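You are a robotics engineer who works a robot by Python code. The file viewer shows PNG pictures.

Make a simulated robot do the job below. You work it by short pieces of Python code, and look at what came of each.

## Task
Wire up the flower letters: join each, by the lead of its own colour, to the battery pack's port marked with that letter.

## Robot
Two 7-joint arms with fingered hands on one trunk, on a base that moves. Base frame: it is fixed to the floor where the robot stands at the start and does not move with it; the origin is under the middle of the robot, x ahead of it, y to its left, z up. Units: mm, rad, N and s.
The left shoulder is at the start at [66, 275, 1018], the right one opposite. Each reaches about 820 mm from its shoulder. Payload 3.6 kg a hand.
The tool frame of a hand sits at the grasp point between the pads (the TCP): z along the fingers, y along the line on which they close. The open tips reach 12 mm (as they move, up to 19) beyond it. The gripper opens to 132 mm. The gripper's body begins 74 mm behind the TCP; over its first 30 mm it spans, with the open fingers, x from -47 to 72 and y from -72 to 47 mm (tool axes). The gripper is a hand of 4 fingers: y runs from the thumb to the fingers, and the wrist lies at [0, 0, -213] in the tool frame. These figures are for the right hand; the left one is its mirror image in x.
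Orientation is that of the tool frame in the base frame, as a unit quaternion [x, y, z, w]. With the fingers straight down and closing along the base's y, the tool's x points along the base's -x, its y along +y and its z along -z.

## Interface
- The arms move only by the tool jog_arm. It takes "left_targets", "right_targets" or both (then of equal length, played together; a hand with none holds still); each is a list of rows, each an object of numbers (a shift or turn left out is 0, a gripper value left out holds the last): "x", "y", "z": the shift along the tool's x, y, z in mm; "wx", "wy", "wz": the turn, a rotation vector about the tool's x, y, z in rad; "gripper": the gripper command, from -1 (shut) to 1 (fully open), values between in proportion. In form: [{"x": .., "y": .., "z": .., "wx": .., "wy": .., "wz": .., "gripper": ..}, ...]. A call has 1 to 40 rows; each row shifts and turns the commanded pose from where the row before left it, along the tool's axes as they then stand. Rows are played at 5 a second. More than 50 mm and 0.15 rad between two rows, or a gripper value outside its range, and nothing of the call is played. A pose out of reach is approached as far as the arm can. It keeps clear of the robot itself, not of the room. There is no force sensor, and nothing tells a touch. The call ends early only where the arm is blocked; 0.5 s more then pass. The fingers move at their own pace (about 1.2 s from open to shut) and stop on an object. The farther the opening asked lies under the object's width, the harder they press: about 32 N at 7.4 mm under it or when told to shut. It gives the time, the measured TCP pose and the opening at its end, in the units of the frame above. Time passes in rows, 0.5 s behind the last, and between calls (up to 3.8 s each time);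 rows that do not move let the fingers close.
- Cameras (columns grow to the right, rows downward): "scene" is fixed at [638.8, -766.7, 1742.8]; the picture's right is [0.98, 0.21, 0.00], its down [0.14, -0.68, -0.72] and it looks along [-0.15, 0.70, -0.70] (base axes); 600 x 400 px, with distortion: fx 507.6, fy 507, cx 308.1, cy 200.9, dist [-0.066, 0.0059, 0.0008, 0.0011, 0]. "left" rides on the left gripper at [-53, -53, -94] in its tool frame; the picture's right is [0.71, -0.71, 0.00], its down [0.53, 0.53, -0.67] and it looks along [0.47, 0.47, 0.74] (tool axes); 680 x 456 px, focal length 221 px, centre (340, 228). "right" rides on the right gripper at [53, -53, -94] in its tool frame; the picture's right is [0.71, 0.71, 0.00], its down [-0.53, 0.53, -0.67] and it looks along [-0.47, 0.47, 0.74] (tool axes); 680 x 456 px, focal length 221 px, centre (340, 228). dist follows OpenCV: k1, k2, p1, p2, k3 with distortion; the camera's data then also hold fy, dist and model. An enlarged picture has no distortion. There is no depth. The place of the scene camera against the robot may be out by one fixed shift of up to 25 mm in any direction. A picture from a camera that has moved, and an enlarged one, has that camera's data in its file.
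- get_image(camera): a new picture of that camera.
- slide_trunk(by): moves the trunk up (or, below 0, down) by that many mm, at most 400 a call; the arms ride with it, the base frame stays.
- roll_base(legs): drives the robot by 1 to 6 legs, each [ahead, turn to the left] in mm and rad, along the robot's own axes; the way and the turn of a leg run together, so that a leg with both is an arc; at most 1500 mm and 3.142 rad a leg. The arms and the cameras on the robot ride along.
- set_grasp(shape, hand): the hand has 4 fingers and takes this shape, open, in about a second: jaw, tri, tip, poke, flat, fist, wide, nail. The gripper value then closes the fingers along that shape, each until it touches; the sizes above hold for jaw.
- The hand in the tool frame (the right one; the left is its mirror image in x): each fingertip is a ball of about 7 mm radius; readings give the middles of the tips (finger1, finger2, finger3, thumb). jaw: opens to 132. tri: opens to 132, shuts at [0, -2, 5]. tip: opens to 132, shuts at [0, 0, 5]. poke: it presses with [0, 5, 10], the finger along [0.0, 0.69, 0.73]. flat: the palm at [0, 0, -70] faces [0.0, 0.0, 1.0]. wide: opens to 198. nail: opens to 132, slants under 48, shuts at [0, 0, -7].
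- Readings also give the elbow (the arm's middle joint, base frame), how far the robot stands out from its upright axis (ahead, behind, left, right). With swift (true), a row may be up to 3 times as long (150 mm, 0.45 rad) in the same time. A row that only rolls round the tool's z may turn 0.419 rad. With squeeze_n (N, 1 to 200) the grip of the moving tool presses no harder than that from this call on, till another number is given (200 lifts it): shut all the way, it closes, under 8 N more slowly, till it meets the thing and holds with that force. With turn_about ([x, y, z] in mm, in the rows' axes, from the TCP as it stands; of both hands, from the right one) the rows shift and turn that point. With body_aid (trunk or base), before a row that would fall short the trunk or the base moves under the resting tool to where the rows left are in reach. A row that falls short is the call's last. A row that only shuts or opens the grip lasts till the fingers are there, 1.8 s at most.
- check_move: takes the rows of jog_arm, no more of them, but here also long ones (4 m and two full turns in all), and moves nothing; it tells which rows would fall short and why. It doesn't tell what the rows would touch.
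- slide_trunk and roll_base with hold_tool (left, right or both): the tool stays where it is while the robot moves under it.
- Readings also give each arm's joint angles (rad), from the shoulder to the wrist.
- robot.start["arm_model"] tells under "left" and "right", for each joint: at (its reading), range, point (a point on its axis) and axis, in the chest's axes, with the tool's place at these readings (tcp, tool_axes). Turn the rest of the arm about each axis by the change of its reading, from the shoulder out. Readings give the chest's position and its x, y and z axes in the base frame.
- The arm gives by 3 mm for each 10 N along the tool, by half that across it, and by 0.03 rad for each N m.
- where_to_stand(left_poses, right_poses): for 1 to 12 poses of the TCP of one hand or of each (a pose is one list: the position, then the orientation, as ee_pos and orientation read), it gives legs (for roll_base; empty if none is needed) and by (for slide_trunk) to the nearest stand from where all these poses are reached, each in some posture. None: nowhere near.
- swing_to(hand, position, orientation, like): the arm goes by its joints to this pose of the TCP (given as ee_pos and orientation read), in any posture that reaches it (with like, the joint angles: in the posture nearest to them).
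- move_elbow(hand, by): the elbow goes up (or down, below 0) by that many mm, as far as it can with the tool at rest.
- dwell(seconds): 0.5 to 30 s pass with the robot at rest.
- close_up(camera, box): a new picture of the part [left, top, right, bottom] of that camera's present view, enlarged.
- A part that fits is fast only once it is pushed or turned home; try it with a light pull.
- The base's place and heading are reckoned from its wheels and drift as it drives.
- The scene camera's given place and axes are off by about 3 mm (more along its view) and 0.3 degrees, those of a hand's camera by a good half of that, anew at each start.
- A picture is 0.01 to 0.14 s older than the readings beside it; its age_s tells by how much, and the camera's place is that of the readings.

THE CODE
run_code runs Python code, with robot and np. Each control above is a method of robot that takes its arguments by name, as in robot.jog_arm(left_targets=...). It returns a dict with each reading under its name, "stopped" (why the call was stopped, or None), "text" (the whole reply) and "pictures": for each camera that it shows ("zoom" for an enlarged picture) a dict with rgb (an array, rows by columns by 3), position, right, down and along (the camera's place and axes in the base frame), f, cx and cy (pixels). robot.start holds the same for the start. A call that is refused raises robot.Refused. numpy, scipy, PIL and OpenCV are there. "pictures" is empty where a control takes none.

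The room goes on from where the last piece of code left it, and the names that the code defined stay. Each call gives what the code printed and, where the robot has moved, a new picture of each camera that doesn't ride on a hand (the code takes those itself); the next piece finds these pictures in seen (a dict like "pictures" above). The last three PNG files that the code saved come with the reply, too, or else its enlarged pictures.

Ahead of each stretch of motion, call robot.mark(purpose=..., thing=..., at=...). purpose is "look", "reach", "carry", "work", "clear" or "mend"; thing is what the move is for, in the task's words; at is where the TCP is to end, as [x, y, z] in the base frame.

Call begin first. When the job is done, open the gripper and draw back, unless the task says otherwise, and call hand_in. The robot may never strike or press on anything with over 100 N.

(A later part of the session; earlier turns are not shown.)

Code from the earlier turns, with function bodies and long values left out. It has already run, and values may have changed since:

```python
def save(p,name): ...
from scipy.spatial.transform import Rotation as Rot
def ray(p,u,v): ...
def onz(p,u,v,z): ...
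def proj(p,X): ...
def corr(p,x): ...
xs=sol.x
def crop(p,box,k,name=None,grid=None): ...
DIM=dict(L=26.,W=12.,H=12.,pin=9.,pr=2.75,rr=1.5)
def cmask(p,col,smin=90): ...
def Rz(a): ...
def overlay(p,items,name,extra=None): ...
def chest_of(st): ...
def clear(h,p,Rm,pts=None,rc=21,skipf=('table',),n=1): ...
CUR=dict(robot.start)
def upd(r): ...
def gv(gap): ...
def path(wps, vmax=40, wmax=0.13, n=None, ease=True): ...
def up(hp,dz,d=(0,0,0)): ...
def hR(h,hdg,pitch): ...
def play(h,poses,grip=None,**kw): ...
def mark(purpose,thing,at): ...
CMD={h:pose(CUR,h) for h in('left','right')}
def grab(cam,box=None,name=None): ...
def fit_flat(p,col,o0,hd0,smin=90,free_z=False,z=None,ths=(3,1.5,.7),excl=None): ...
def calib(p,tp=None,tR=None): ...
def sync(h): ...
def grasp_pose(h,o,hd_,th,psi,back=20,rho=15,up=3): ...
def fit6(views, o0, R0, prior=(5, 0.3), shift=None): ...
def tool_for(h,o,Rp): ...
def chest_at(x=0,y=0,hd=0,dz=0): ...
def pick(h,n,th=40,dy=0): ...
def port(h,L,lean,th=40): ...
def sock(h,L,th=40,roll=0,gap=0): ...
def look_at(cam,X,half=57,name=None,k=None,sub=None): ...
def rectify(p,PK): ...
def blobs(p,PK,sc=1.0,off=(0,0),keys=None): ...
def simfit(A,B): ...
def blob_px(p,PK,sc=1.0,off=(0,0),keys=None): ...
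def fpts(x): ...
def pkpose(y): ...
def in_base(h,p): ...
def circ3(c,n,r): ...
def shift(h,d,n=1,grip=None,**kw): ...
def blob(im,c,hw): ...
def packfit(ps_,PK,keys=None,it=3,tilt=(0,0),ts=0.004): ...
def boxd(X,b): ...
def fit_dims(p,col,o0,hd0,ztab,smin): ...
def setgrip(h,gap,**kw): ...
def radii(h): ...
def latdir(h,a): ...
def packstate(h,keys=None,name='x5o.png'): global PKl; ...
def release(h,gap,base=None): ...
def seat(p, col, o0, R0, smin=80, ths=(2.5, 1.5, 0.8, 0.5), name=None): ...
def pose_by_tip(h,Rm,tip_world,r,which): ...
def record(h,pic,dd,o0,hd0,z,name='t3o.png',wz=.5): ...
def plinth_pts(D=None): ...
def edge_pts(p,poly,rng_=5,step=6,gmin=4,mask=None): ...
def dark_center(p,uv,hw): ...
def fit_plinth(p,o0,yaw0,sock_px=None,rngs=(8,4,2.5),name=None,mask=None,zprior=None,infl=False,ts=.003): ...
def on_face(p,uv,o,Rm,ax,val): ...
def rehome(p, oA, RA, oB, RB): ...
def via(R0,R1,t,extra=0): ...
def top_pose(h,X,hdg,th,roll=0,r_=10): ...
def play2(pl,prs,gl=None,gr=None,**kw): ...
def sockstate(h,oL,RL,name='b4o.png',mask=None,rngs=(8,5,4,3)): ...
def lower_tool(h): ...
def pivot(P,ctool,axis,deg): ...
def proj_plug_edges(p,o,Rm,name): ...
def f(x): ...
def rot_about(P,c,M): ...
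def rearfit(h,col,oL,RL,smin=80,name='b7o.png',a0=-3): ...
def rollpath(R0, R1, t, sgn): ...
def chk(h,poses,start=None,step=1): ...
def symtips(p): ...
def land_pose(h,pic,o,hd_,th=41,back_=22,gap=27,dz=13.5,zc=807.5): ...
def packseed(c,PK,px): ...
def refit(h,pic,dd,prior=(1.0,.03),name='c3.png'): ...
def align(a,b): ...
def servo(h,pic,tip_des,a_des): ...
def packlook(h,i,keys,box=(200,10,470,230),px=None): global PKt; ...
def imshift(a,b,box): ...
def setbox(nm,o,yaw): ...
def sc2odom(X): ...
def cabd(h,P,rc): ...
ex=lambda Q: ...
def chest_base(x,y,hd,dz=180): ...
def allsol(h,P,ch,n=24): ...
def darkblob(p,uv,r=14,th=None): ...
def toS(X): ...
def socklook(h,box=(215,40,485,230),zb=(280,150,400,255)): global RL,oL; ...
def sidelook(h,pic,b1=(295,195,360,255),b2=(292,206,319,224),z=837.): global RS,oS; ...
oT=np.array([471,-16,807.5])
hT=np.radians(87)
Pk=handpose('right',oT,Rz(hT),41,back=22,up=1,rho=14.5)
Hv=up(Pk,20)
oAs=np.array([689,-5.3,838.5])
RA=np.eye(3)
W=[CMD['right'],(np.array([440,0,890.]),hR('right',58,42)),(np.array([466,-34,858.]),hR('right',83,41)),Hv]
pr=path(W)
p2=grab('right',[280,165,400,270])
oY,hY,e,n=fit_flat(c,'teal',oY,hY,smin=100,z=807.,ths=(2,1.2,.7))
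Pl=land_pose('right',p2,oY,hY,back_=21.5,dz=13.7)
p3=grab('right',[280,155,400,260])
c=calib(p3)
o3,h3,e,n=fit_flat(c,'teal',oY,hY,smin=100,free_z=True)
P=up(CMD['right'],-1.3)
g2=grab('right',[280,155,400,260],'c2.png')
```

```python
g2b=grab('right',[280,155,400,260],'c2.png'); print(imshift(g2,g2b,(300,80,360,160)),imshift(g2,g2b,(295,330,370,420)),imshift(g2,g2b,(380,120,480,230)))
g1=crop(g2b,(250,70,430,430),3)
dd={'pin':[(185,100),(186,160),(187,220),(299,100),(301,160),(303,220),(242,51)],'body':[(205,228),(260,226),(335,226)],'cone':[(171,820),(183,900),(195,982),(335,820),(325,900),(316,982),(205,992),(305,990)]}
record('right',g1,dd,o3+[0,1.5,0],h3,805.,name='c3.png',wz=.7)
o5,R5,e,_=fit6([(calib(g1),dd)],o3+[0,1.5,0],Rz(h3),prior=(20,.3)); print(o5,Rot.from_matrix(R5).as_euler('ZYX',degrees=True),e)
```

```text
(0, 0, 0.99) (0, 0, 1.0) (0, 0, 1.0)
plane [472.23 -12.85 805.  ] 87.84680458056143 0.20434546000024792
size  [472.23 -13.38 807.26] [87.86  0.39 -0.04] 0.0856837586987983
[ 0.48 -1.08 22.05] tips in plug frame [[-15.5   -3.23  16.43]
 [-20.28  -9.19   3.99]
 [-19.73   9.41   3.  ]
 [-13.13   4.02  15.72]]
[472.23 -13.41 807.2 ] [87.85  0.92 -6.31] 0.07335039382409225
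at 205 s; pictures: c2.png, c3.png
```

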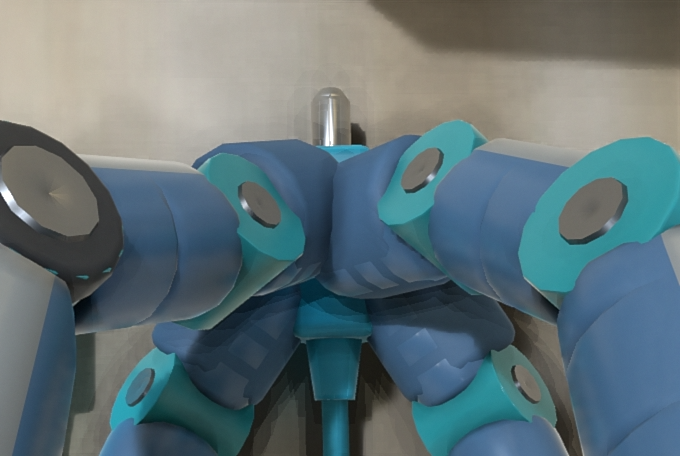

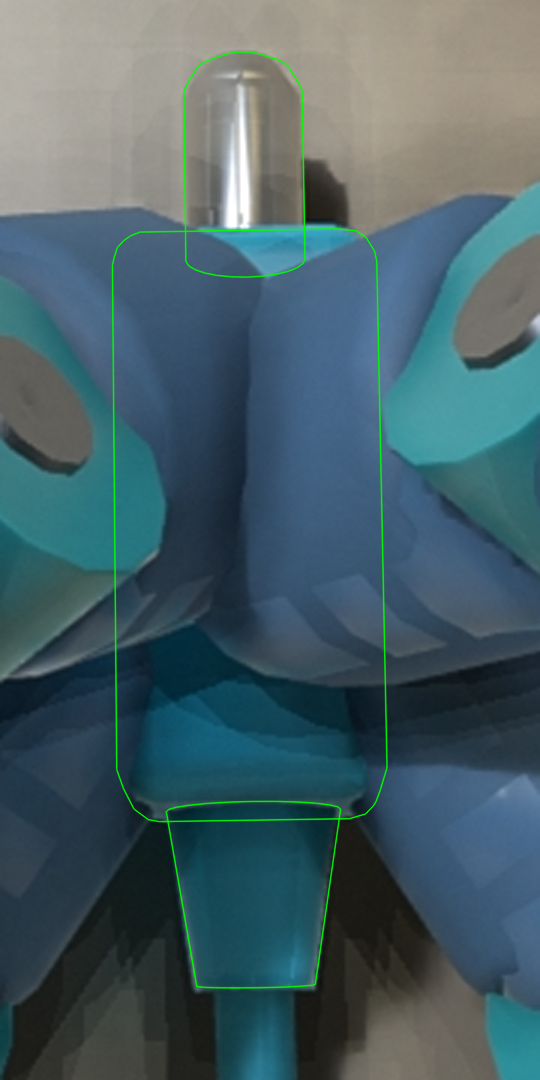

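```python
record('right',g1,dd,o3+[0,1.5,0],h3,805.,name='c3.png',wz=.95)
RpA=Rot.from_rotvec([np.radians(17),0,0]).as_matrix()
Sk=tool_for('right',oAs,RpA); Sh=tool_for('right',oAs-26*RA[:,0],RpA); C0=CMD['right']
pa=path([C0,(C0[0]+[1,-4,28],C0[1]),(np.array([535,-72,878.]),via(C0[1],Sh[1],.4)),(np.array([605,-42,868.]),via(C0[1],Sh[1],.85)),Sh]); print(len(pa),[clear('right',*P,rc=14)[0] for P in pa]); chk('right',pa+[Sk])
mark('carry','teal lead plug to the socket of letter A',Sk[0])
play('right',pa)
g4=grab('right',None,'c2.png'); g2=grab('right',[280,155,400,260]); g1=crop(g2,(250,70,430,430),3,'c3.png'); pL=grab('left',[400,0,680,230],'c1.png')
```

```text
plane [472.23 -12.85 805.  ] 87.84680458056143 0.20434546000024792
size  [472.23 -13.38 807.26] [87.86  0.39 -0.04] 0.0856837586987983
[ 0.72 -1.32 21.58] tips in plug frame [[-15.37  -3.23  15.86]
 [-20.15  -9.18   3.42]
 [-19.6    9.42   2.44]
 [-13.     4.02  15.15]]
15 [30.3, 41.0, 51.2, 57.9, 61.1, 62.3, 61.2, 60.6, 57.8, 48.6, 41.4, 30.1, 27.7, 22.4, 19.0]
every row is in reach
right fingertips at the last pose, as now bent (base frame): [[673.0, -14.0, 853.0], [669.0, -16.0, 840.0], [669.0, 2.0, 845.0], [676.0, -7.0, 855.0]]
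15 rows; off [-3.95 -2.28  0.48] rot mrad [ 3.41 -0.76  4.1 ]
stopped: None t 210.3
right [641.8, -11.6, 851.4] [0.805, -0.407, 0.326, -0.282] gap 13.2 
  tips [[4.5, -0.3, -0.4], [0.0, 12.8, 4.2], [-13.6, 0.1, 5.1], [0.0, -6.1, 1.8]] 
  q [1.391, 0.785, -1.909, 1.887, 0.288, -1.19, -1.426] elbow [511.0, -275.8, 1167.4]
chest [70.3, 3.1, 1179.9] [0.9412, 0.3373, -0.02] [64.3, 2.1, 0.342]
at 211 s; pictures: scene, c2.png, c3.png, c1.png
```

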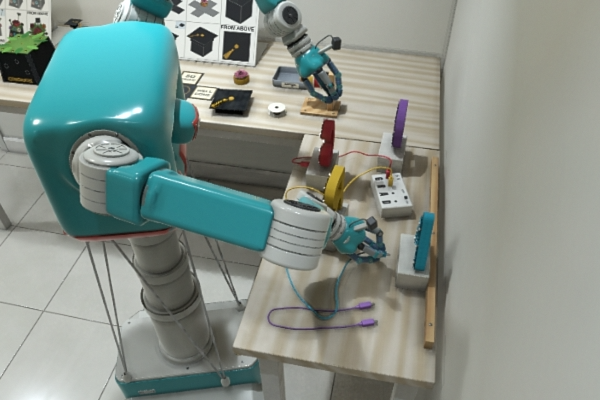

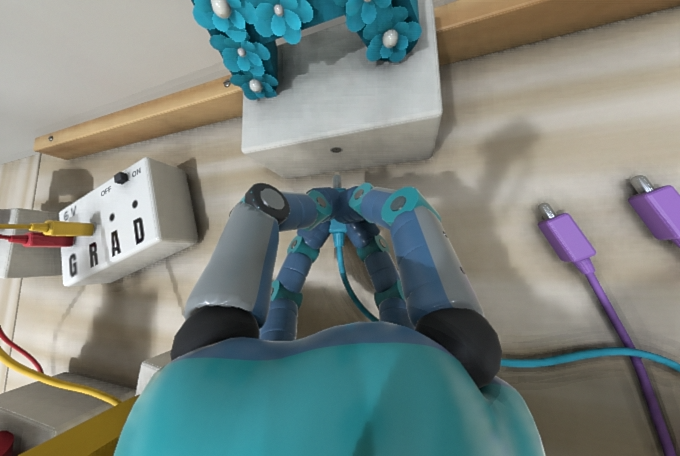

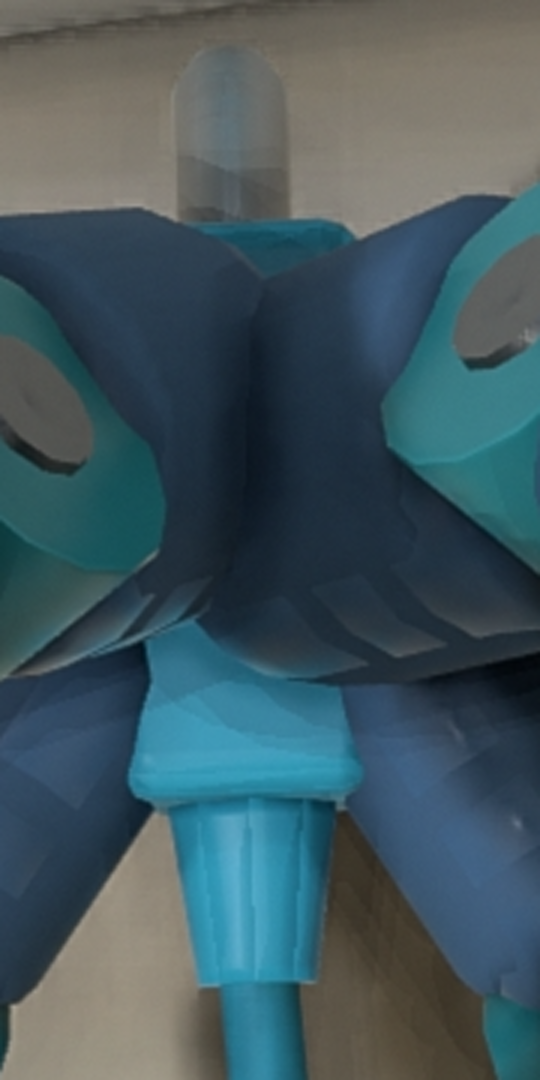

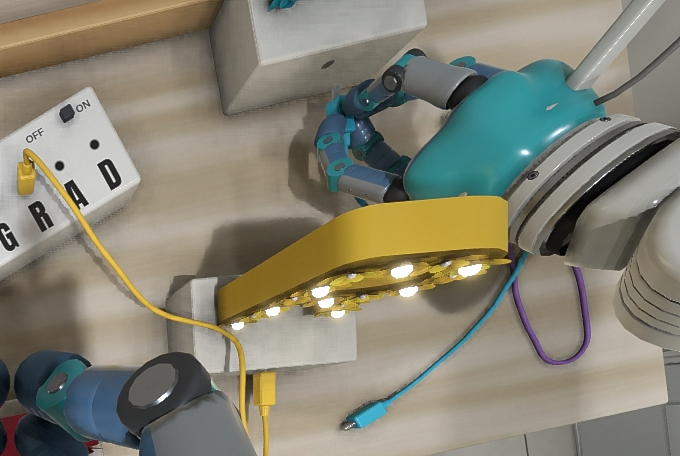

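```python
dd={'pin':[(173,95),(175,160),(177,215),(287,95),(289,160),(292,213),(229,44)],'body':[(205,223),(260,221),(328,220)],'cone':[(172,815),(185,900),(198,978),(335,815),(326,900),(319,975),(208,987),(308,984)]}
refit('right',g1,dd,prior=(1.,.03),name='c1.png')
a4=grab('right',[215,20,485,200]); ca=calib(a4)
spx=darkblob(ca,((335.5-215+.5)*680/270,(149.5-20+.5)*680/270)); print(spx,a4['f']/221)
oL,RL=fit_plinth(ca,oAs,0.,spx,rngs=(8,5,3),name='cR.png')
o,Rm=in_base('right',a4); print('tip-socket',RL.T@(o+9.7*Rm[:,0]-oL),'axis',RL.T@Rm[:,0])
s=grab('scene',[375,225,465,295]); cs=corr(s,xs)
oS,RS=fit_plinth(cs,np.array([690.6,-2.4,837]),np.radians(1),None,rngs=(6,4,2.5),name='s2.png',ts=.001,zprior=837.)
s2=grab('scene',[372,243,405,265]); overlay(corr(s2,xs),[(oS+RS@(RL.T@(o-oL)),RS@RL.T@Rm,DIM)],'s1.png',[circ3(oS,RS[:,0],3.3)])
```

```text
refit shift [0.18 0.07 0.54] rot deg [6.7  0.54 0.98] res 0.09
[306.6  327.71] 2.523076923076923
plinth [687.21, -6.28, 836.77] yaw 0.24 tilt [ 0.32 -0.24] infl -0.01 n 160 med res 0.46
tip-socket [-18.3   -0.57   2.7 ] axis [ 1.    0.02 -0.  ]
plinth [690.06, -1.06, 836.99] yaw 0.85 tilt [-0.08 -0.17] infl -0.01 n 113 med res 0.36
at 216 s; pictures: cR.png, s2.png, s1.png
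```

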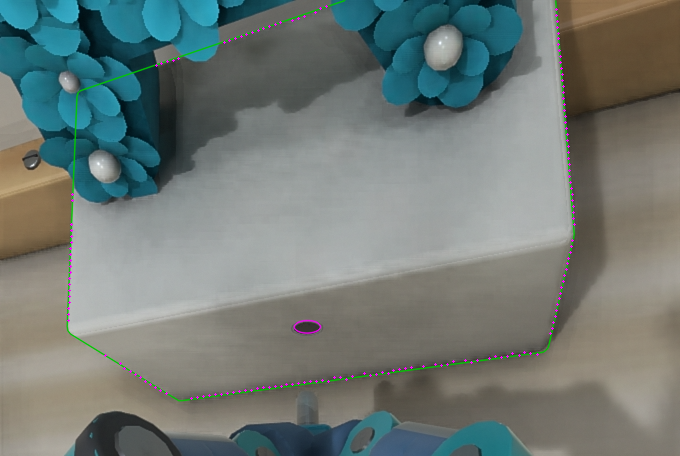

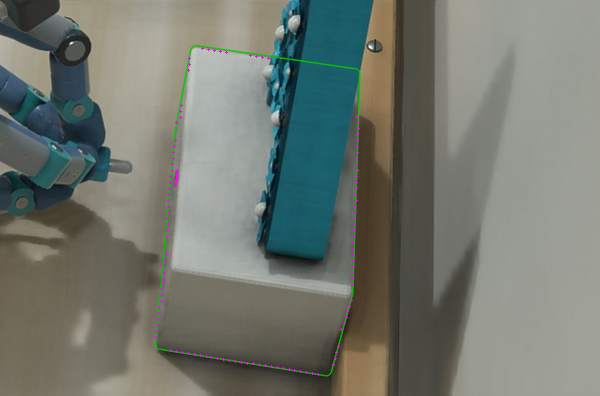

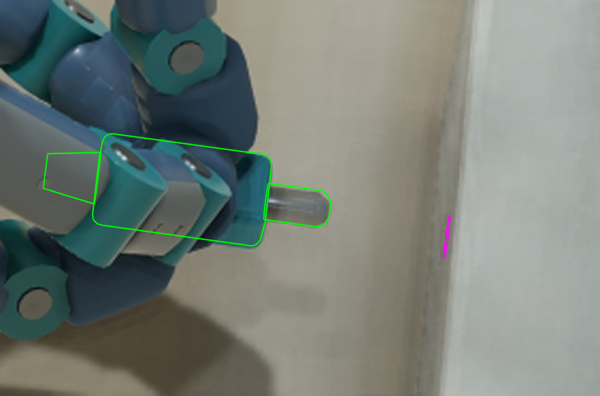

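```python
for uv in[(575,114),(675,89),(3,259),(65,247)]: print('rail foot',on_face(ca,uv,oL,RL,2,-37.8))
xr=on_face(ca,(600,108),oL,RL,2,-37.8)[0]
for uv in[(570,47),(675,21),(3,189),(45,177)]: print('rail top edge',on_face(ca,uv,oL,RL,0,xr))
a_=RL[:,0].copy(); a_[2]=0; a_/=np.linalg.norm(a_)
T=servo('right',a4,oL-4.2*a_,a_); print(T[0]-CMD['right'][0])
mark('work','teal lead plug into the socket of letter A',T[0]+14*a_)
play('right',path([CMD['right'],T],n=3,ease=False)); upd(robot.dwell(seconds=.5))
a4,a6=socklook('right',box=(205,40,495,235)); s2=sidelook('right',a4,b1=(375,225,465,295),b2=(378,244,408,264))
```

```text
rail foot [ 72.31 -71.88 -37.8 ]
rail foot [ 72.39 -97.67 -37.8 ]
rail foot [ 70.73 142.09 -37.8 ]
rail foot [ 69.37 111.21 -37.8 ]
rail top edge [ 72.25 -67.73 -15.05]
rail top edge [ 72.25 -91.72 -16.01]
rail top edge [ 72.25 111.37  -8.49]
rail top edge [72.25 93.72 -8.58]
[13.99  1.15 -2.75]
3 rows; off [-0.64 -0.82  0.73] rot mrad [3.76 5.96 3.19]
stopped: None t 216.8
right [659.1, -9.0, 848.9] [0.802, -0.416, 0.327, -0.278] gap 13.2 
  tips [[4.5, -0.3, -0.4], [0.0, 12.8, 4.2], [-13.6, 0.1, 5.1], [0.0, -6.1, 1.8]] 
  q [1.388, 0.77, -1.902, 1.82, 0.311, -1.154, -1.442] elbow [513.4, -267.6, 1162.5]
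chest [70.3, 3.1, 1179.9] [0.9412, 0.3372, -0.02] [64.3, 2.1, 0.342]
plinth [689.06, -5.96, 838.38] yaw 0.31 tilt [-0.19 -1.27] infl 0.00 n 120 med res 0.25
tip-socket [-2.78  0.77 -1.58] axis [ 1.   -0.   -0.01]
plinth [689.98, -1.14, 837.0] yaw 1.02 tilt [-0.07 -0.06] infl -0.00 n 108 med res 0.23
at 220 s; pictures: scene, cR.png, c3.png, s1.png
```

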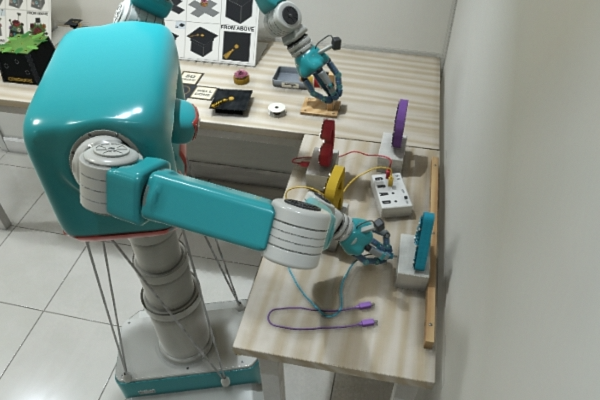

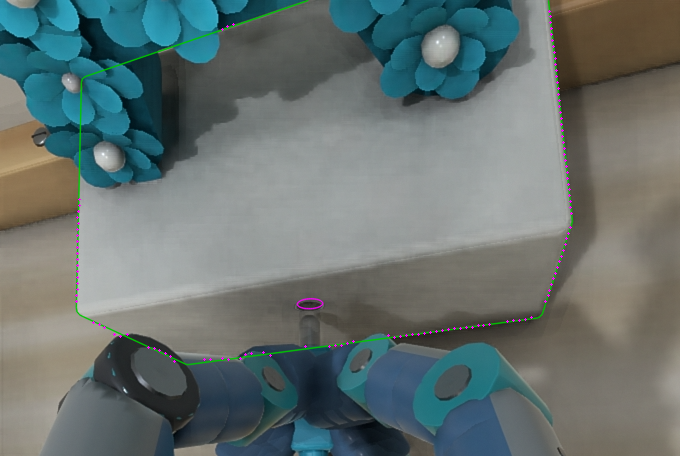

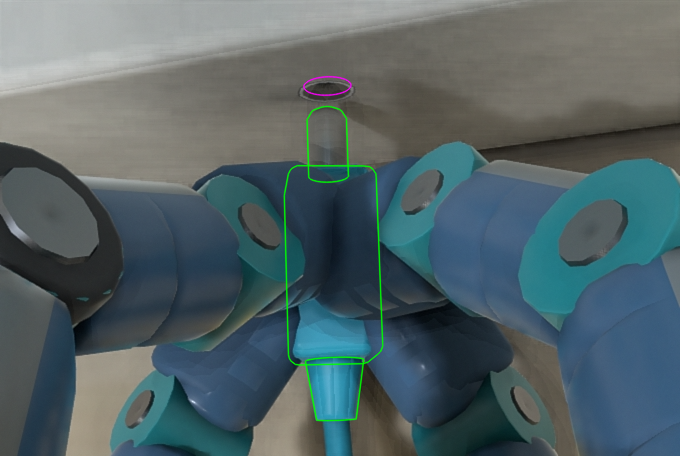

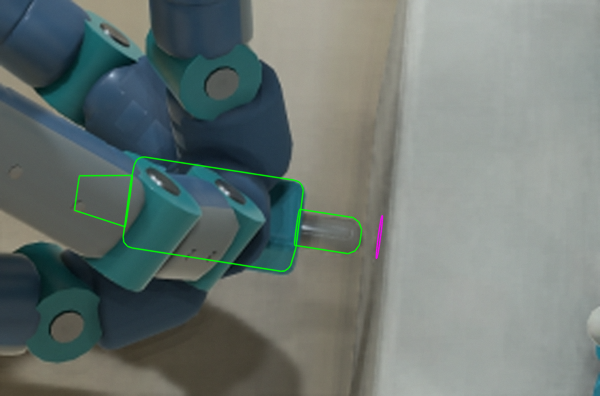

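```python
a4=grab('right',(205,40,495,235)); ca=calib(a4); spx=darkblob(ca,proj(ca,oL),r=7); print(spx,proj(ca,oL))
oL,RL=fit_plinth(ca,oL,0.005,spx,rngs=(6,4,3),name='cR.png')
o,Rm=in_base('right',a4); print('tip-socket',RL.T@(o+9.7*Rm[:,0]-oL),'axis',RL.T@Rm[:,0])
a6=grab('right',(280,150,400,255)); overlay(calib(a6),[(o,Rm,DIM)],'c3.png',[circ3(oL,RL[:,0],3.3)])
s2=sidelook('right',a4,b1=(375,225,465,295),b2=(378,244,408,264))
```

```text
[300.86 306.5 ] [309.55 303.37]
plinth [686.88, -5.18, 843.23] yaw 0.69 tilt [-1.3  -4.87] infl -0.01 n 83 med res 0.43
tip-socket [-0.64 -0.01 -6.43] axis [ 1.   -0.01 -0.01]
plinth [689.98, -1.13, 837.0] yaw 1.03 tilt [-0.07 -0.08] infl -0.00 n 107 med res 0.21
at 225 s; pictures: cR.png, c3.png, s1.png
```

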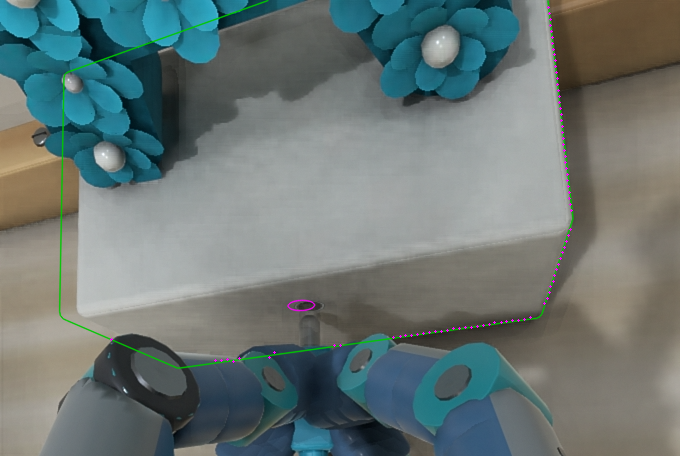

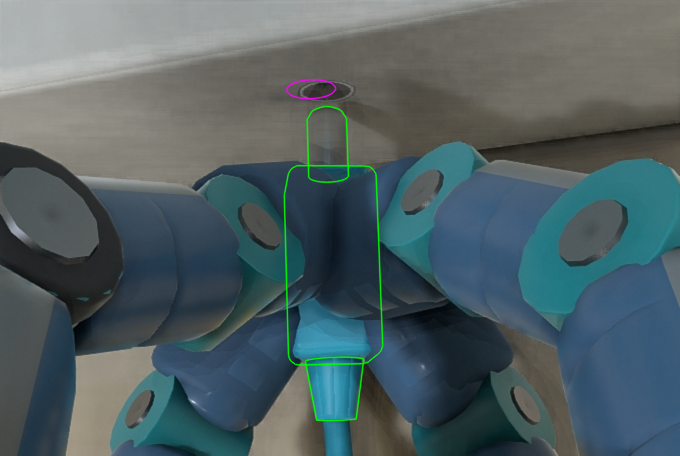

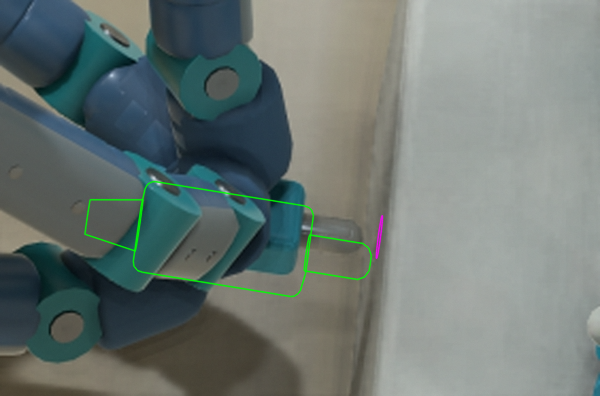

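```python
def xfer(pa_,pb_,uv):
    o,d=ray(pa_,*uv); return proj(pb_,o+100*d)
spx=xfer(calib(a6),ca,(327,91)); print(spx)
oL,RL=fit_plinth(ca,np.array([689.06,-5.96,838.38]),0.005,spx,rngs=(6,4,3),name='cR.png')
o,Rm=in_base('right',a4); print('tip-socket',RL.T@(o+9.7*Rm[:,0]-oL),'axis',RL.T@Rm[:,0])
overlay(calib(a6),[(o,Rm,DIM)],'c3.png',[circ3(oL,RL[:,0],3.3)])
s2=sidelook('right',a4,b1=(375,225,465,295),b2=(378,244,408,264))
```

```text
[309.6  306.22]
plinth [688.73, -5.96, 838.31] yaw 0.36 tilt [-1.05 -5.12] infl -0.01 n 117 med res 0.26
tip-socket [-2.46  0.77 -1.5 ] axis [ 1.   -0.   -0.01]
plinth [689.98, -1.14, 837.0] yaw 1.03 tilt [-0.08 -0.07] infl -0.00 n 107 med res 0.22
at 228 s; pictures: cR.png, c3.png, s1.png
```

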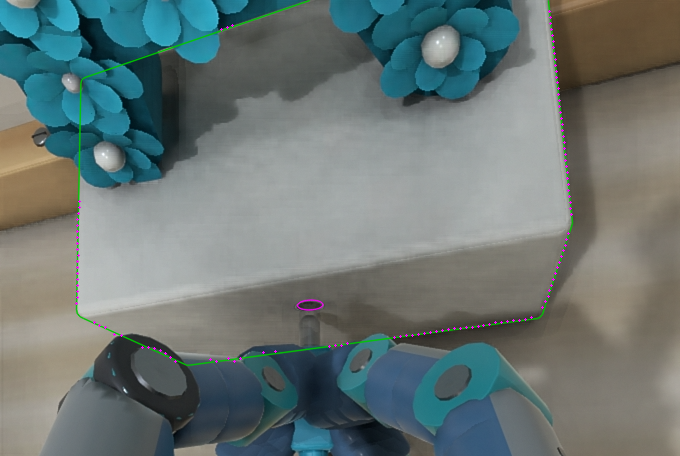

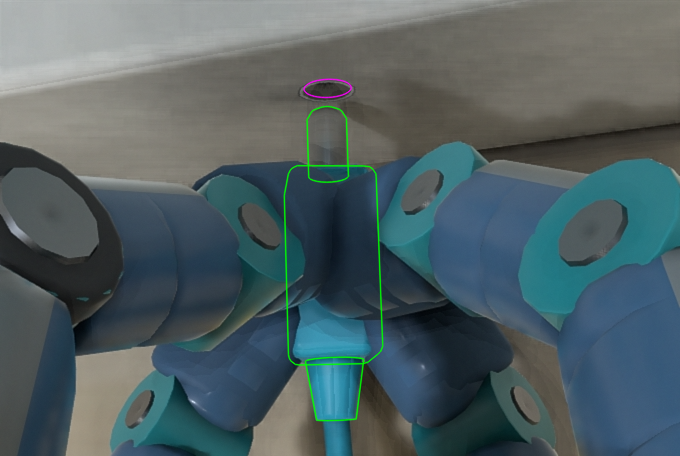

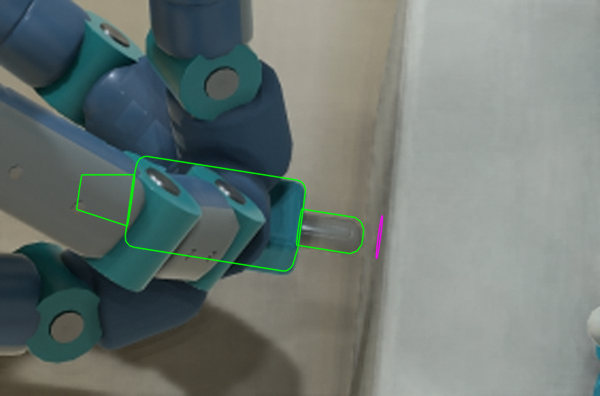

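```python
B0=(CMD['right'][0]+[0,-.7,1.5],CMD['right'][1]); ld=latdir('right',a_); print(ld)
play('right',[(B0[0]+d*a_+l*ld,B0[1]) for d,l in [(.5,0),(3,0),(6,.1),(9,.4),(12,.7),(14.5,1.0),(16,1.1)]])
a4,a6=socklook('right',box=(205,40,495,245)); s2=sidelook('right',a4,b1=(375,225,465,295),b2=(382,244,412,264))
```

```text
[-0.    0.26 -0.97]
7 rows; off [-5.64 -1.67  0.4 ] rot mrad [ 3.27 10.65  4.47]
stopped: None t 231.9
right [670.1, -10.2, 849.0] [0.803, -0.416, 0.325, -0.277] gap 13.2 
  tips [[4.5, -0.3, -0.4], [0.0, 12.8, 4.2], [-13.6, 0.1, 5.1], [0.0, -6.1, 1.8]] 
  q [1.393, 0.773, -1.901, 1.78, 0.33, -1.108, -1.464] elbow [509.7, -273.3, 1167.0]
chest [68.6, 3.2, 1178.7] [0.9412, 0.3373, -0.0194] [64.3, 2.1, 0.342]
plinth [688.73, -6.96, 837.86] yaw 0.29 tilt [-0.16 -0.37] infl 0.00 n 81 med res 0.22
tip-socket [ 8.46  0.89 -1.05] axis [ 1.   -0.   -0.01]
plinth [690.11, -1.07, 836.99] yaw 0.95 tilt [-0.07 -0.22] infl -0.01 n 104 med res 0.28
at 235 s; pictures: scene, cR.png, c3.png, s1.png
```

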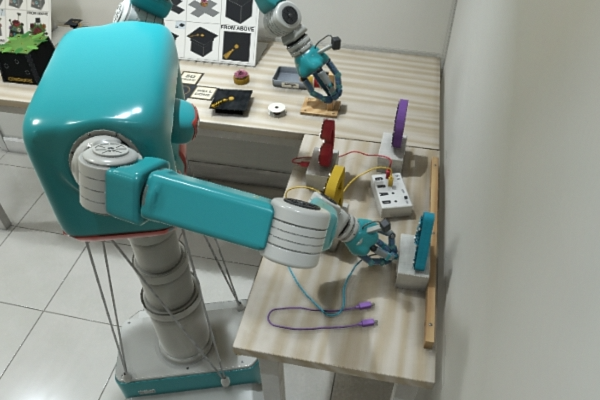

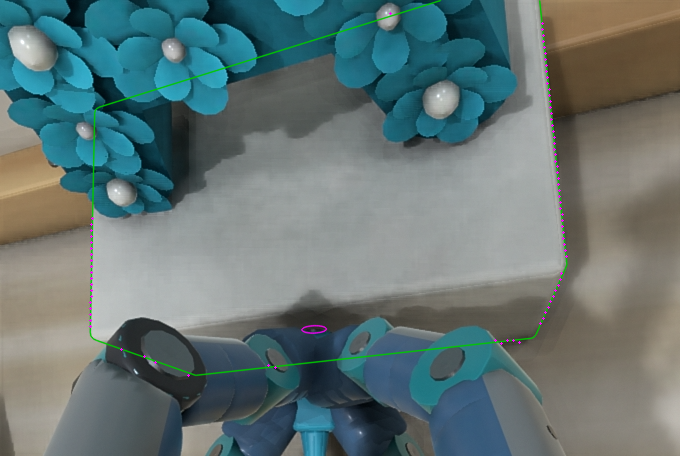

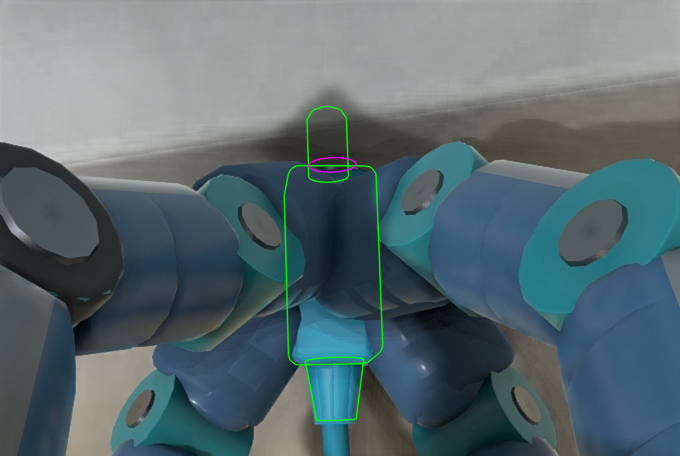

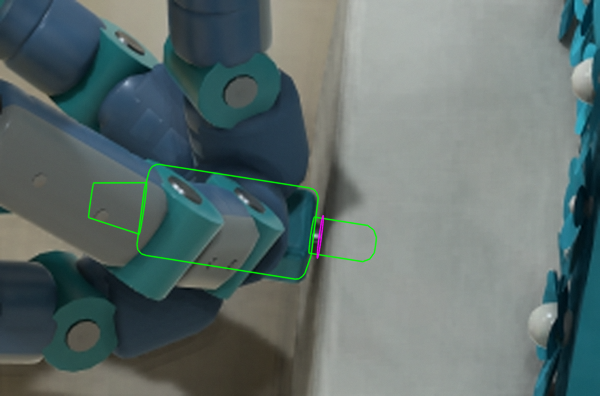

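```python
play('right',[(B0[0]+d*a_+l*ld,B0[1]) for d,l in [(18,1.1),(19.5,1.1)]])
a4,a6=socklook('right',box=(205,40,495,245)); s2=sidelook('right',a4,b1=(375,225,465,295),b2=(382,244,412,264)); save(s2,'s2.png')
```

```text
2 rows; off [-7.24 -1.19  0.3 ] rot mrad [ 2.77 15.35  5.75]
stopped: None t 237.4
right [672.0, -9.7, 848.9] [0.804, -0.416, 0.323, -0.276] gap 13.2 
  tips [[4.5, -0.3, -0.4], [0.0, 12.8, 4.2], [-13.6, 0.1, 5.1], [0.0, -6.1, 1.8]] 
  q [1.393, 0.775, -1.901, 1.772, 0.333, -1.094, -1.47] elbow [511.9, -273.3, 1171.0]
chest [67.2, 2.3, 1180.0] [0.9412, 0.3373, -0.0184] [64.3, 2.1, 0.342]
plinth [689.08, -6.4, 837.88] yaw 0.24 tilt [ 0.16 -0.01] infl 0.00 n 89 med res 0.20
tip-socket [ 9.94  0.85 -1.3 ] axis [ 1.    0.   -0.02]
plinth [690.16, -1.02, 836.99] yaw 0.86 tilt [-0.07 -0.27] infl -0.01 n 105 med res 0.35
at 241 s; pictures: scene, c3.png, s1.png, s2.png
```

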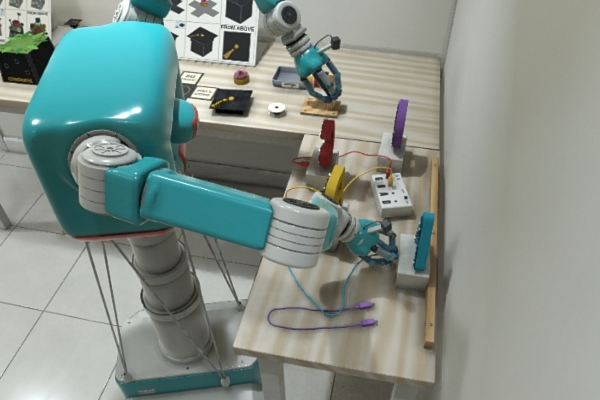

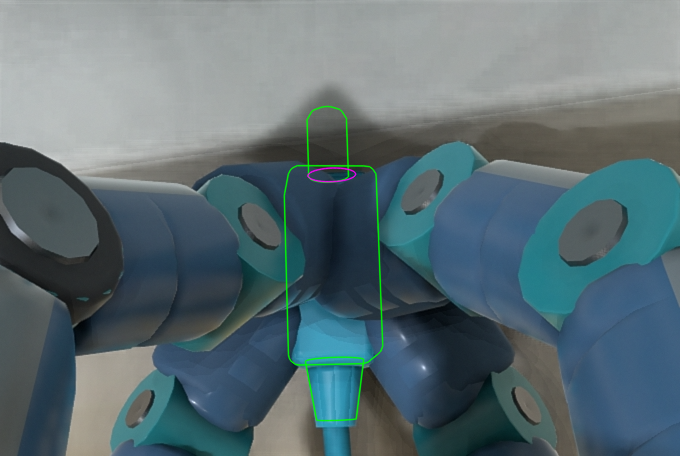

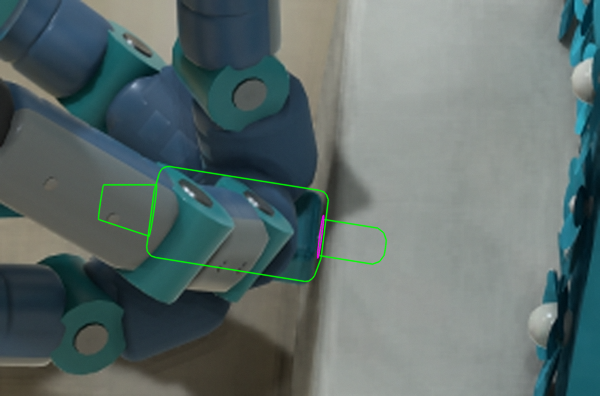

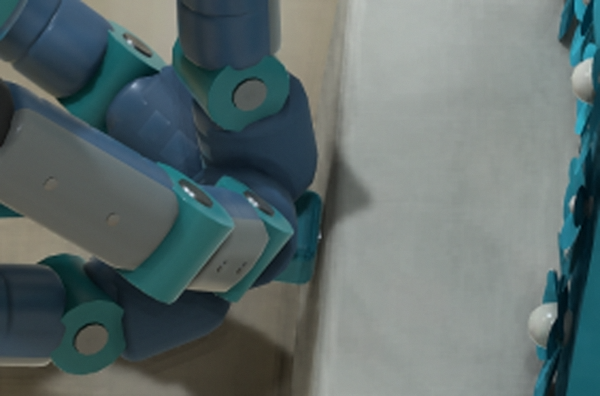

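```python
s2a=s2; a6a=a6
play('right',[(B0[0]+21*a_+1.1*ld,B0[1])])
a4,a6=socklook('right',box=(205,40,495,245)); s2=sidelook('right',a4,b1=(375,225,465,295),b2=(382,244,412,264)); save(s2,'s2.png')
print('plug front in scene',imshift(s2a,s2,(300,240,318,285)),'plinth',imshift(s2a,s2,(520,290,570,360)),'plug in hand',imshift(a6a,a6,(305,360,370,440)))
```

```text
1 rows; off [-8.44 -1.3   0.4 ] rot mrad [ 2.39 17.06  8.73]
stopped: None t 243.0
right [672.3, -9.8, 849.0] [0.805, -0.415, 0.322, -0.276] gap 13.2 
  tips [[4.5, -0.3, -0.4], [0.0, 12.8, 4.2], [-13.6, 0.1, 5.1], [0.0, -6.1, 1.8]] 
  q [1.395, 0.775, -1.901, 1.77, 0.337, -1.091, -1.471] elbow [511.9, -273.3, 1171.0]
chest [66.9, 2.2, 1180.0] [0.9412, 0.3372, -0.0182] [64.3, 2.1, 0.342]
plinth [689.14, -6.38, 837.86] yaw 0.31 tilt [-0.42 -0.1 ] infl 0.00 n 89 med res 0.22
tip-socket [10.15  0.8  -1.23] axis [ 1.    0.   -0.02]
plinth [690.16, -1.02, 836.99] yaw 0.87 tilt [-0.07 -0.27] infl -0.01 n 104 med res 0.34
plug front in scene (0, 0, 0.96) plinth (0, 0, 1.0) plug in hand (0, 1, 0.99)
at 246 s; pictures: scene, c3.png, s1.png, s2.png
```

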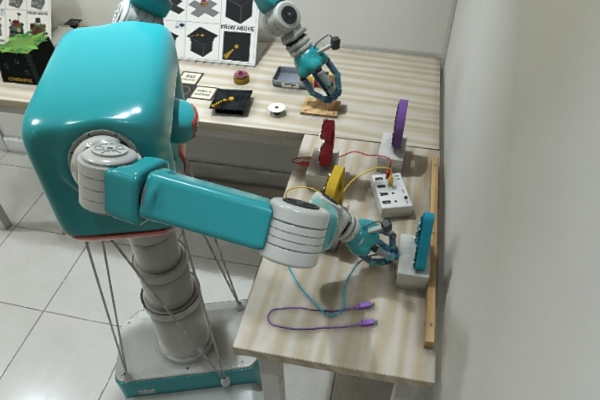

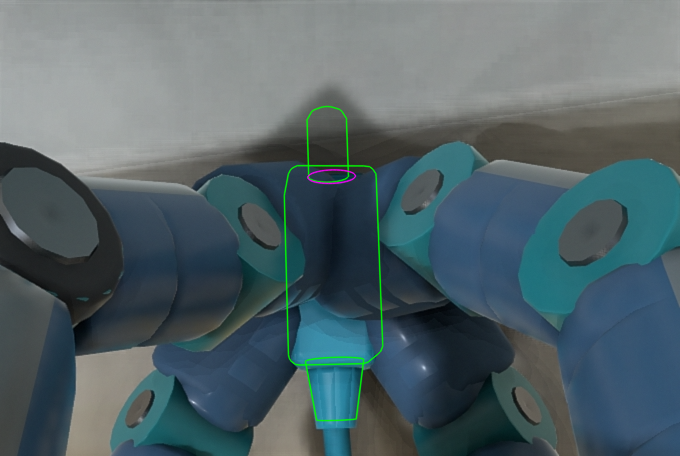

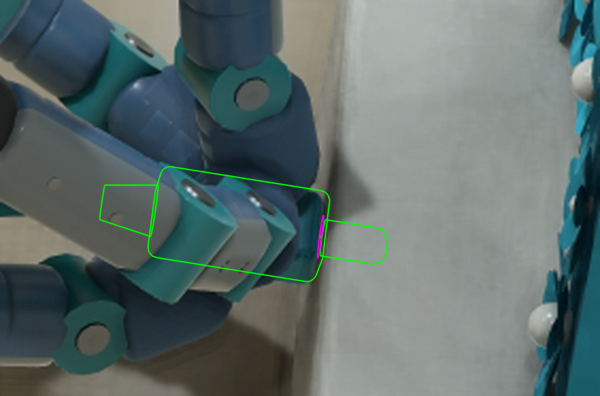

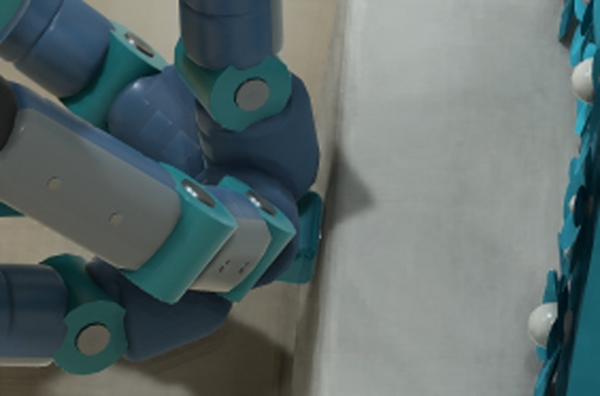

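```python
s2a=s2
play('right',[(B0[0]+d*a_+l*ld,B0[1]) for d,l in [(16.5,.6),(13,0),(11.3,-.2)]])
s2=grab('scene',(382,244,412,264),'s2.png'); a6b=grab('right',(280,150,400,255))
print('plug front in scene',imshift(s2a,s2,(300,240,318,285)),'plinth',imshift(s2a,s2,(520,290,570,360)),'plug in hand',imshift(a6,a6b,(305,360,370,440)),'hand',imshift(s2a,s2,(220,60,290,130)))
```

```text
3 rows; off [ 0.56 -0.52  1.14] rot mrad [1.05 2.93 0.59]
stopped: None t 248.9
right [671.6, -9.4, 851.0] [0.801, -0.416, 0.329, -0.277] gap 13.2 
  tips [[4.5, -0.3, -0.4], [0.0, 12.8, 4.2], [-13.6, 0.1, 5.1], [0.0, -6.1, 1.8]] 
  q [1.405, 0.77, -1.918, 1.784, 0.326, -1.112, -1.445] elbow [512.6, -268.9, 1171.5]
chest [70.4, 3.6, 1180.0] [0.9412, 0.3372, -0.02] [64.4, 2.1, 0.342]
plug front in scene (0, -1, 0.89) plinth (0, 0, 1.0) plug in hand (0, -5, 0.95) hand (-6, -4, 0.98)
at 249 s; pictures: scene, s2.png
```

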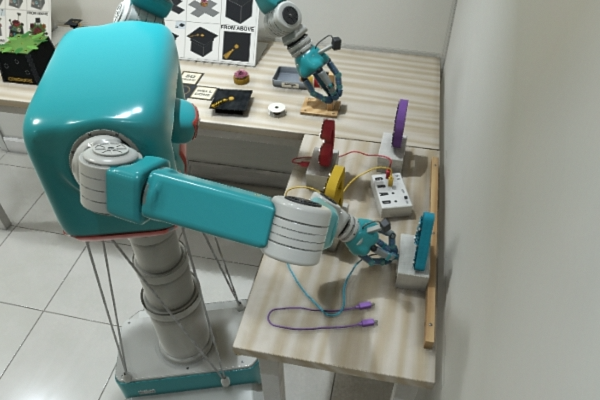

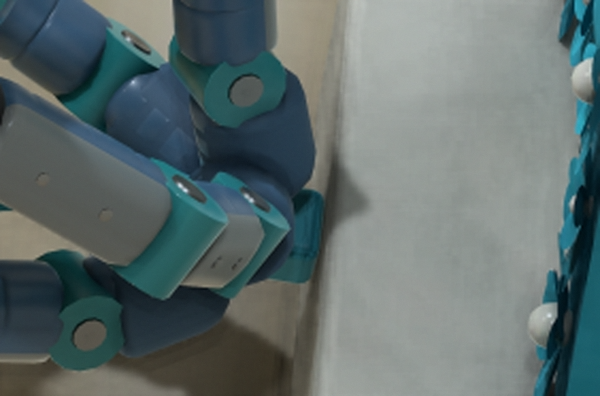

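```python
mark('clear','teal lead plug in A socket',CMD['right'][0]+[-40,-10,50])
P=(B0[0]+12.3*a_-[0,0,.4],B0[1]); play('right',[P,P],[None,gv(36)],squeeze_n=1.5); print(radii('right'))
g2=grab('right',[270,150,410,270],'c2.png'); s=grab('scene',[250,215,410,345],'s1.png'); pL=grab('left',[470,130,640,245],'c1.png')
```

```text
2 rows; off [-3.54  0.92  0.73] rot mrad [5.53 6.18 6.01]
stopped: None t 250.9
right [668.5, -7.9, 850.0] [0.802, -0.415, 0.326, -0.279] gap 36.9 
  tips [[20.9, 0.1, 3.4], [-0.1, 24.5, 4.7], [-24.6, -0.1, 4.5], [0.2, -24.7, 5.4]] 
  q [1.403, 0.766, -1.916, 1.782, 0.325, -1.112, -1.443] elbow [512.4, -268.8, 1167.8]
chest [69.4, 3.2, 1181.2] [0.9412, 0.3372, -0.0194] [64.3, 2.1, 0.342]
[20.9, 24.5, 24.6, 24.7]
at 251 s; pictures: scene, c2.png, s1.png, c1.png
```

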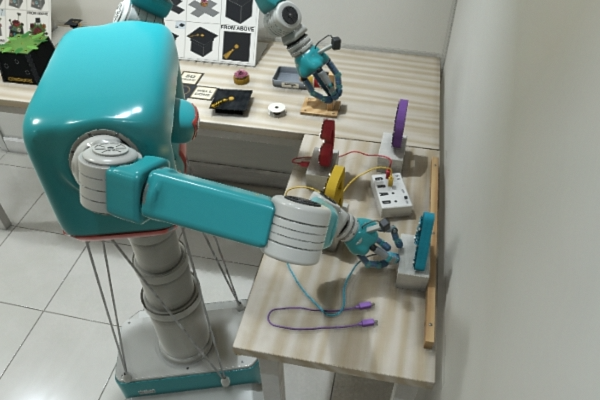

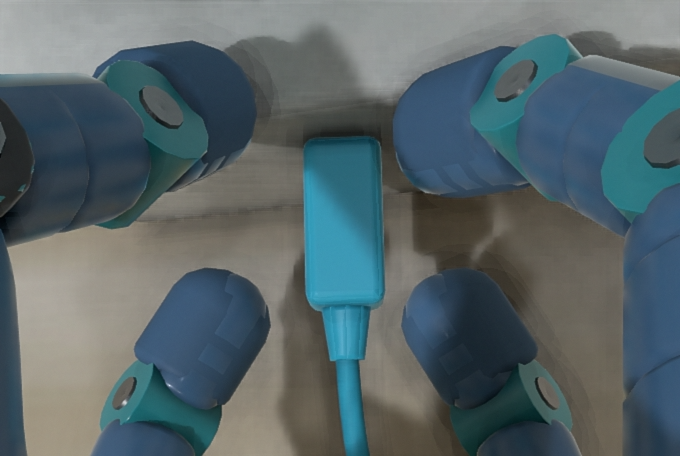

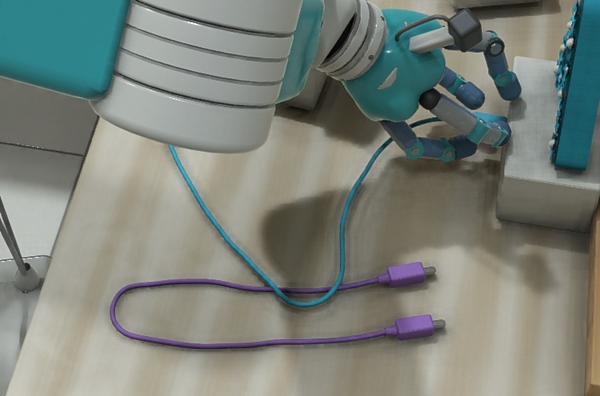

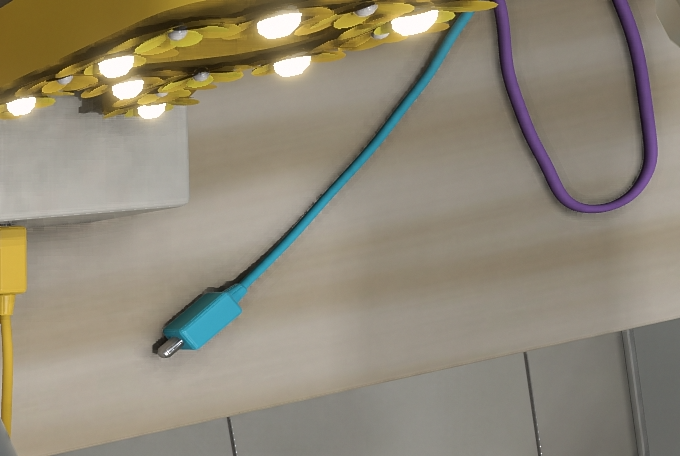

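```python
w=grab('left',[495,190,555,230]); cw=calib(w)
m=cmask(w,'teal',110); X0=onz(cw,*xfer(calib(pL),cw,(178,342)),807.5); X1=onz(cw,*xfer(calib(pL),cw,(240,289)),807.5); h0=np.arctan2(*(X0-X1)[[1,0]]); print(X0,np.degrees(h0))
oT,hT,e,n=fit_flat(cw,'teal',X0,h0,smin=110,z=807.,ths=(4,2.5,1.5,.8)); print(oT,np.degrees(hT),e,n); overlay(cw,[(oT,Rz(hT),DIM)],'c1.png')
ch=chest_of(CUR)
for psi in(0,-10,-20):
    P=grasp_pose('right',np.r_[oT[:2],807.5],hT,41,psi,back=21.5,rho=14.5,up=1); print(psi,P[0],clear('right',*P,rc=21,n=2))
    seen_=[]
    for s_ in allsol('right',P,ch,40):
        q=s_[1]; sig=(np.sign(q[5]),round(q[6]/1.5),round(q[2]/1.))
        if sig in seen_: continue
        seen_.append(sig); print('   ',round(s_[0]),q,s_[2].round(),round(s_[3]))
```

```text
[411.83  -7.32 807.5 ] 119.59374402245547
[412.56  -7.78 807.  ] 116.86614303774128 0.24382979113280778 191
0 [419.69 -21.84 822.72] [(27.4, 'Rp', 'finger'), (45.8, 'Rl', 'finger')]
    57 [ 0.16  0.57 -0.38  1.94  1.36 -1.4   1.25] [ 304. -381.  921.] 172
    57 [ 0.24  0.75 -0.56  1.94  1.48 -1.2   1.28] [ 338. -410.  956.] 181
    56 [ 0.37  0.9  -0.76  1.95 -1.55  1.   -1.85] [ 371. -426.  995.] 181
    55 [ 1.19  1.08 -1.88  1.96 -0.63  0.31 -2.43] [ 480. -380. 1156.] 181
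    50 [ 0.13  0.48 -0.3   1.94 -1.84  1.5  -1.91] [ 288. -363.  907.] 159
    18 [ 1.47  0.96 -2.26  1.95 -2.68 -0.28 -0.26] [ 502. -326. 1203.] 181
    3 [ 1.45  0.97 -2.23  1.95  0.37  0.27  2.97] [ 501. -332. 1199.] 181
    1 [ 1.66  0.77 -2.56  1.94  1.11  0.48  2.36] [ 511. -261. 1235.] 181
-10 [420.61 -21.47 822.72] [(26.8, 'Rp', 'finger'), (47.2, 'Rl', 'finger')]
    49 [ 0.06  0.55 -0.34  2.03  1.25 -1.33  1.38] [ 275. -386.  912.] 157
    49 [ 0.08  0.59 -0.37  2.03 -1.87  1.29 -1.74] [ 283. -394.  919.] 162
    48 [ 0.17  0.77 -0.55  2.03  1.36 -1.08  1.46] [ 318. -423.  954.] 178
    47 [ 0.3   0.93 -0.76  2.04 -1.69  0.87 -1.64] [ 356. -441.  995.] 178
    46 [ 1.21  1.1  -1.95  2.05 -0.57  0.09 -2.39] [ 479. -384. 1162.] 178
    46 [ 1.19  1.11 -1.93  2.05 -0.72  0.1  -2.25] [ 477. -387. 1159.] 178
    46 [ 1.15  1.12 -1.88  2.05  2.21 -0.12  1.09] [ 473. -393. 1153.] 178
    35 [ 1.33  1.06 -2.11  2.05  0.72  0.1   2.65] [ 490. -363. 1181.] 178
    22 [ 1.5   0.95 -2.35  2.04 -1.8  -0.27 -1.02] [ 503. -322. 1209.] 178
-20 [421.59 -21.26 822.72] [(26.2, 'Rp', 'finger'), (49.3, 'table', 'palm')]
    41 [-0.08  0.19 -0.09  2.1  -2.18  1.57 -1.8 ] [ 197. -310.  874.] 94
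    41 [-0.02  0.5  -0.31  2.11  1.11 -1.27  1.52] [ 245. -386.  904.] 139
    40 [ 0.11  0.78 -0.56  2.12  1.21 -0.97  1.67] [ 302. -435.  954.] 163
    39 [ 0.16  0.86 -0.65  2.12 -1.92  0.87 -1.43] [ 320. -444.  972.] 164
    38 [ 1.25  1.1  -2.05  2.13 -0.69 -0.15 -2.16] [ 481. -380. 1168.] 164
    38 [ 1.25  1.1  -2.04  2.13  2.47  0.15  0.96] [ 481. -381. 1168.] 164
    37 [ 0.84  1.16 -1.54  2.14  1.05 -0.25  2.23] [ 439. -431. 1108.] 164
    12 [ 1.19  1.12 -1.98  2.13  2.75  0.12  0.66] [ 476. -390. 1160.] 164
    5 [ 1.59  0.84 -2.52  2.12 -1.23 -0.51 -1.42] [ 509. -287. 1223.] 164
    -24 [-0.01 -0.39  0.33  2.11 -2.6   2.01 -2.26] [ 163. -146.  890.] -24
at 251 s; pictures: c1.png
```

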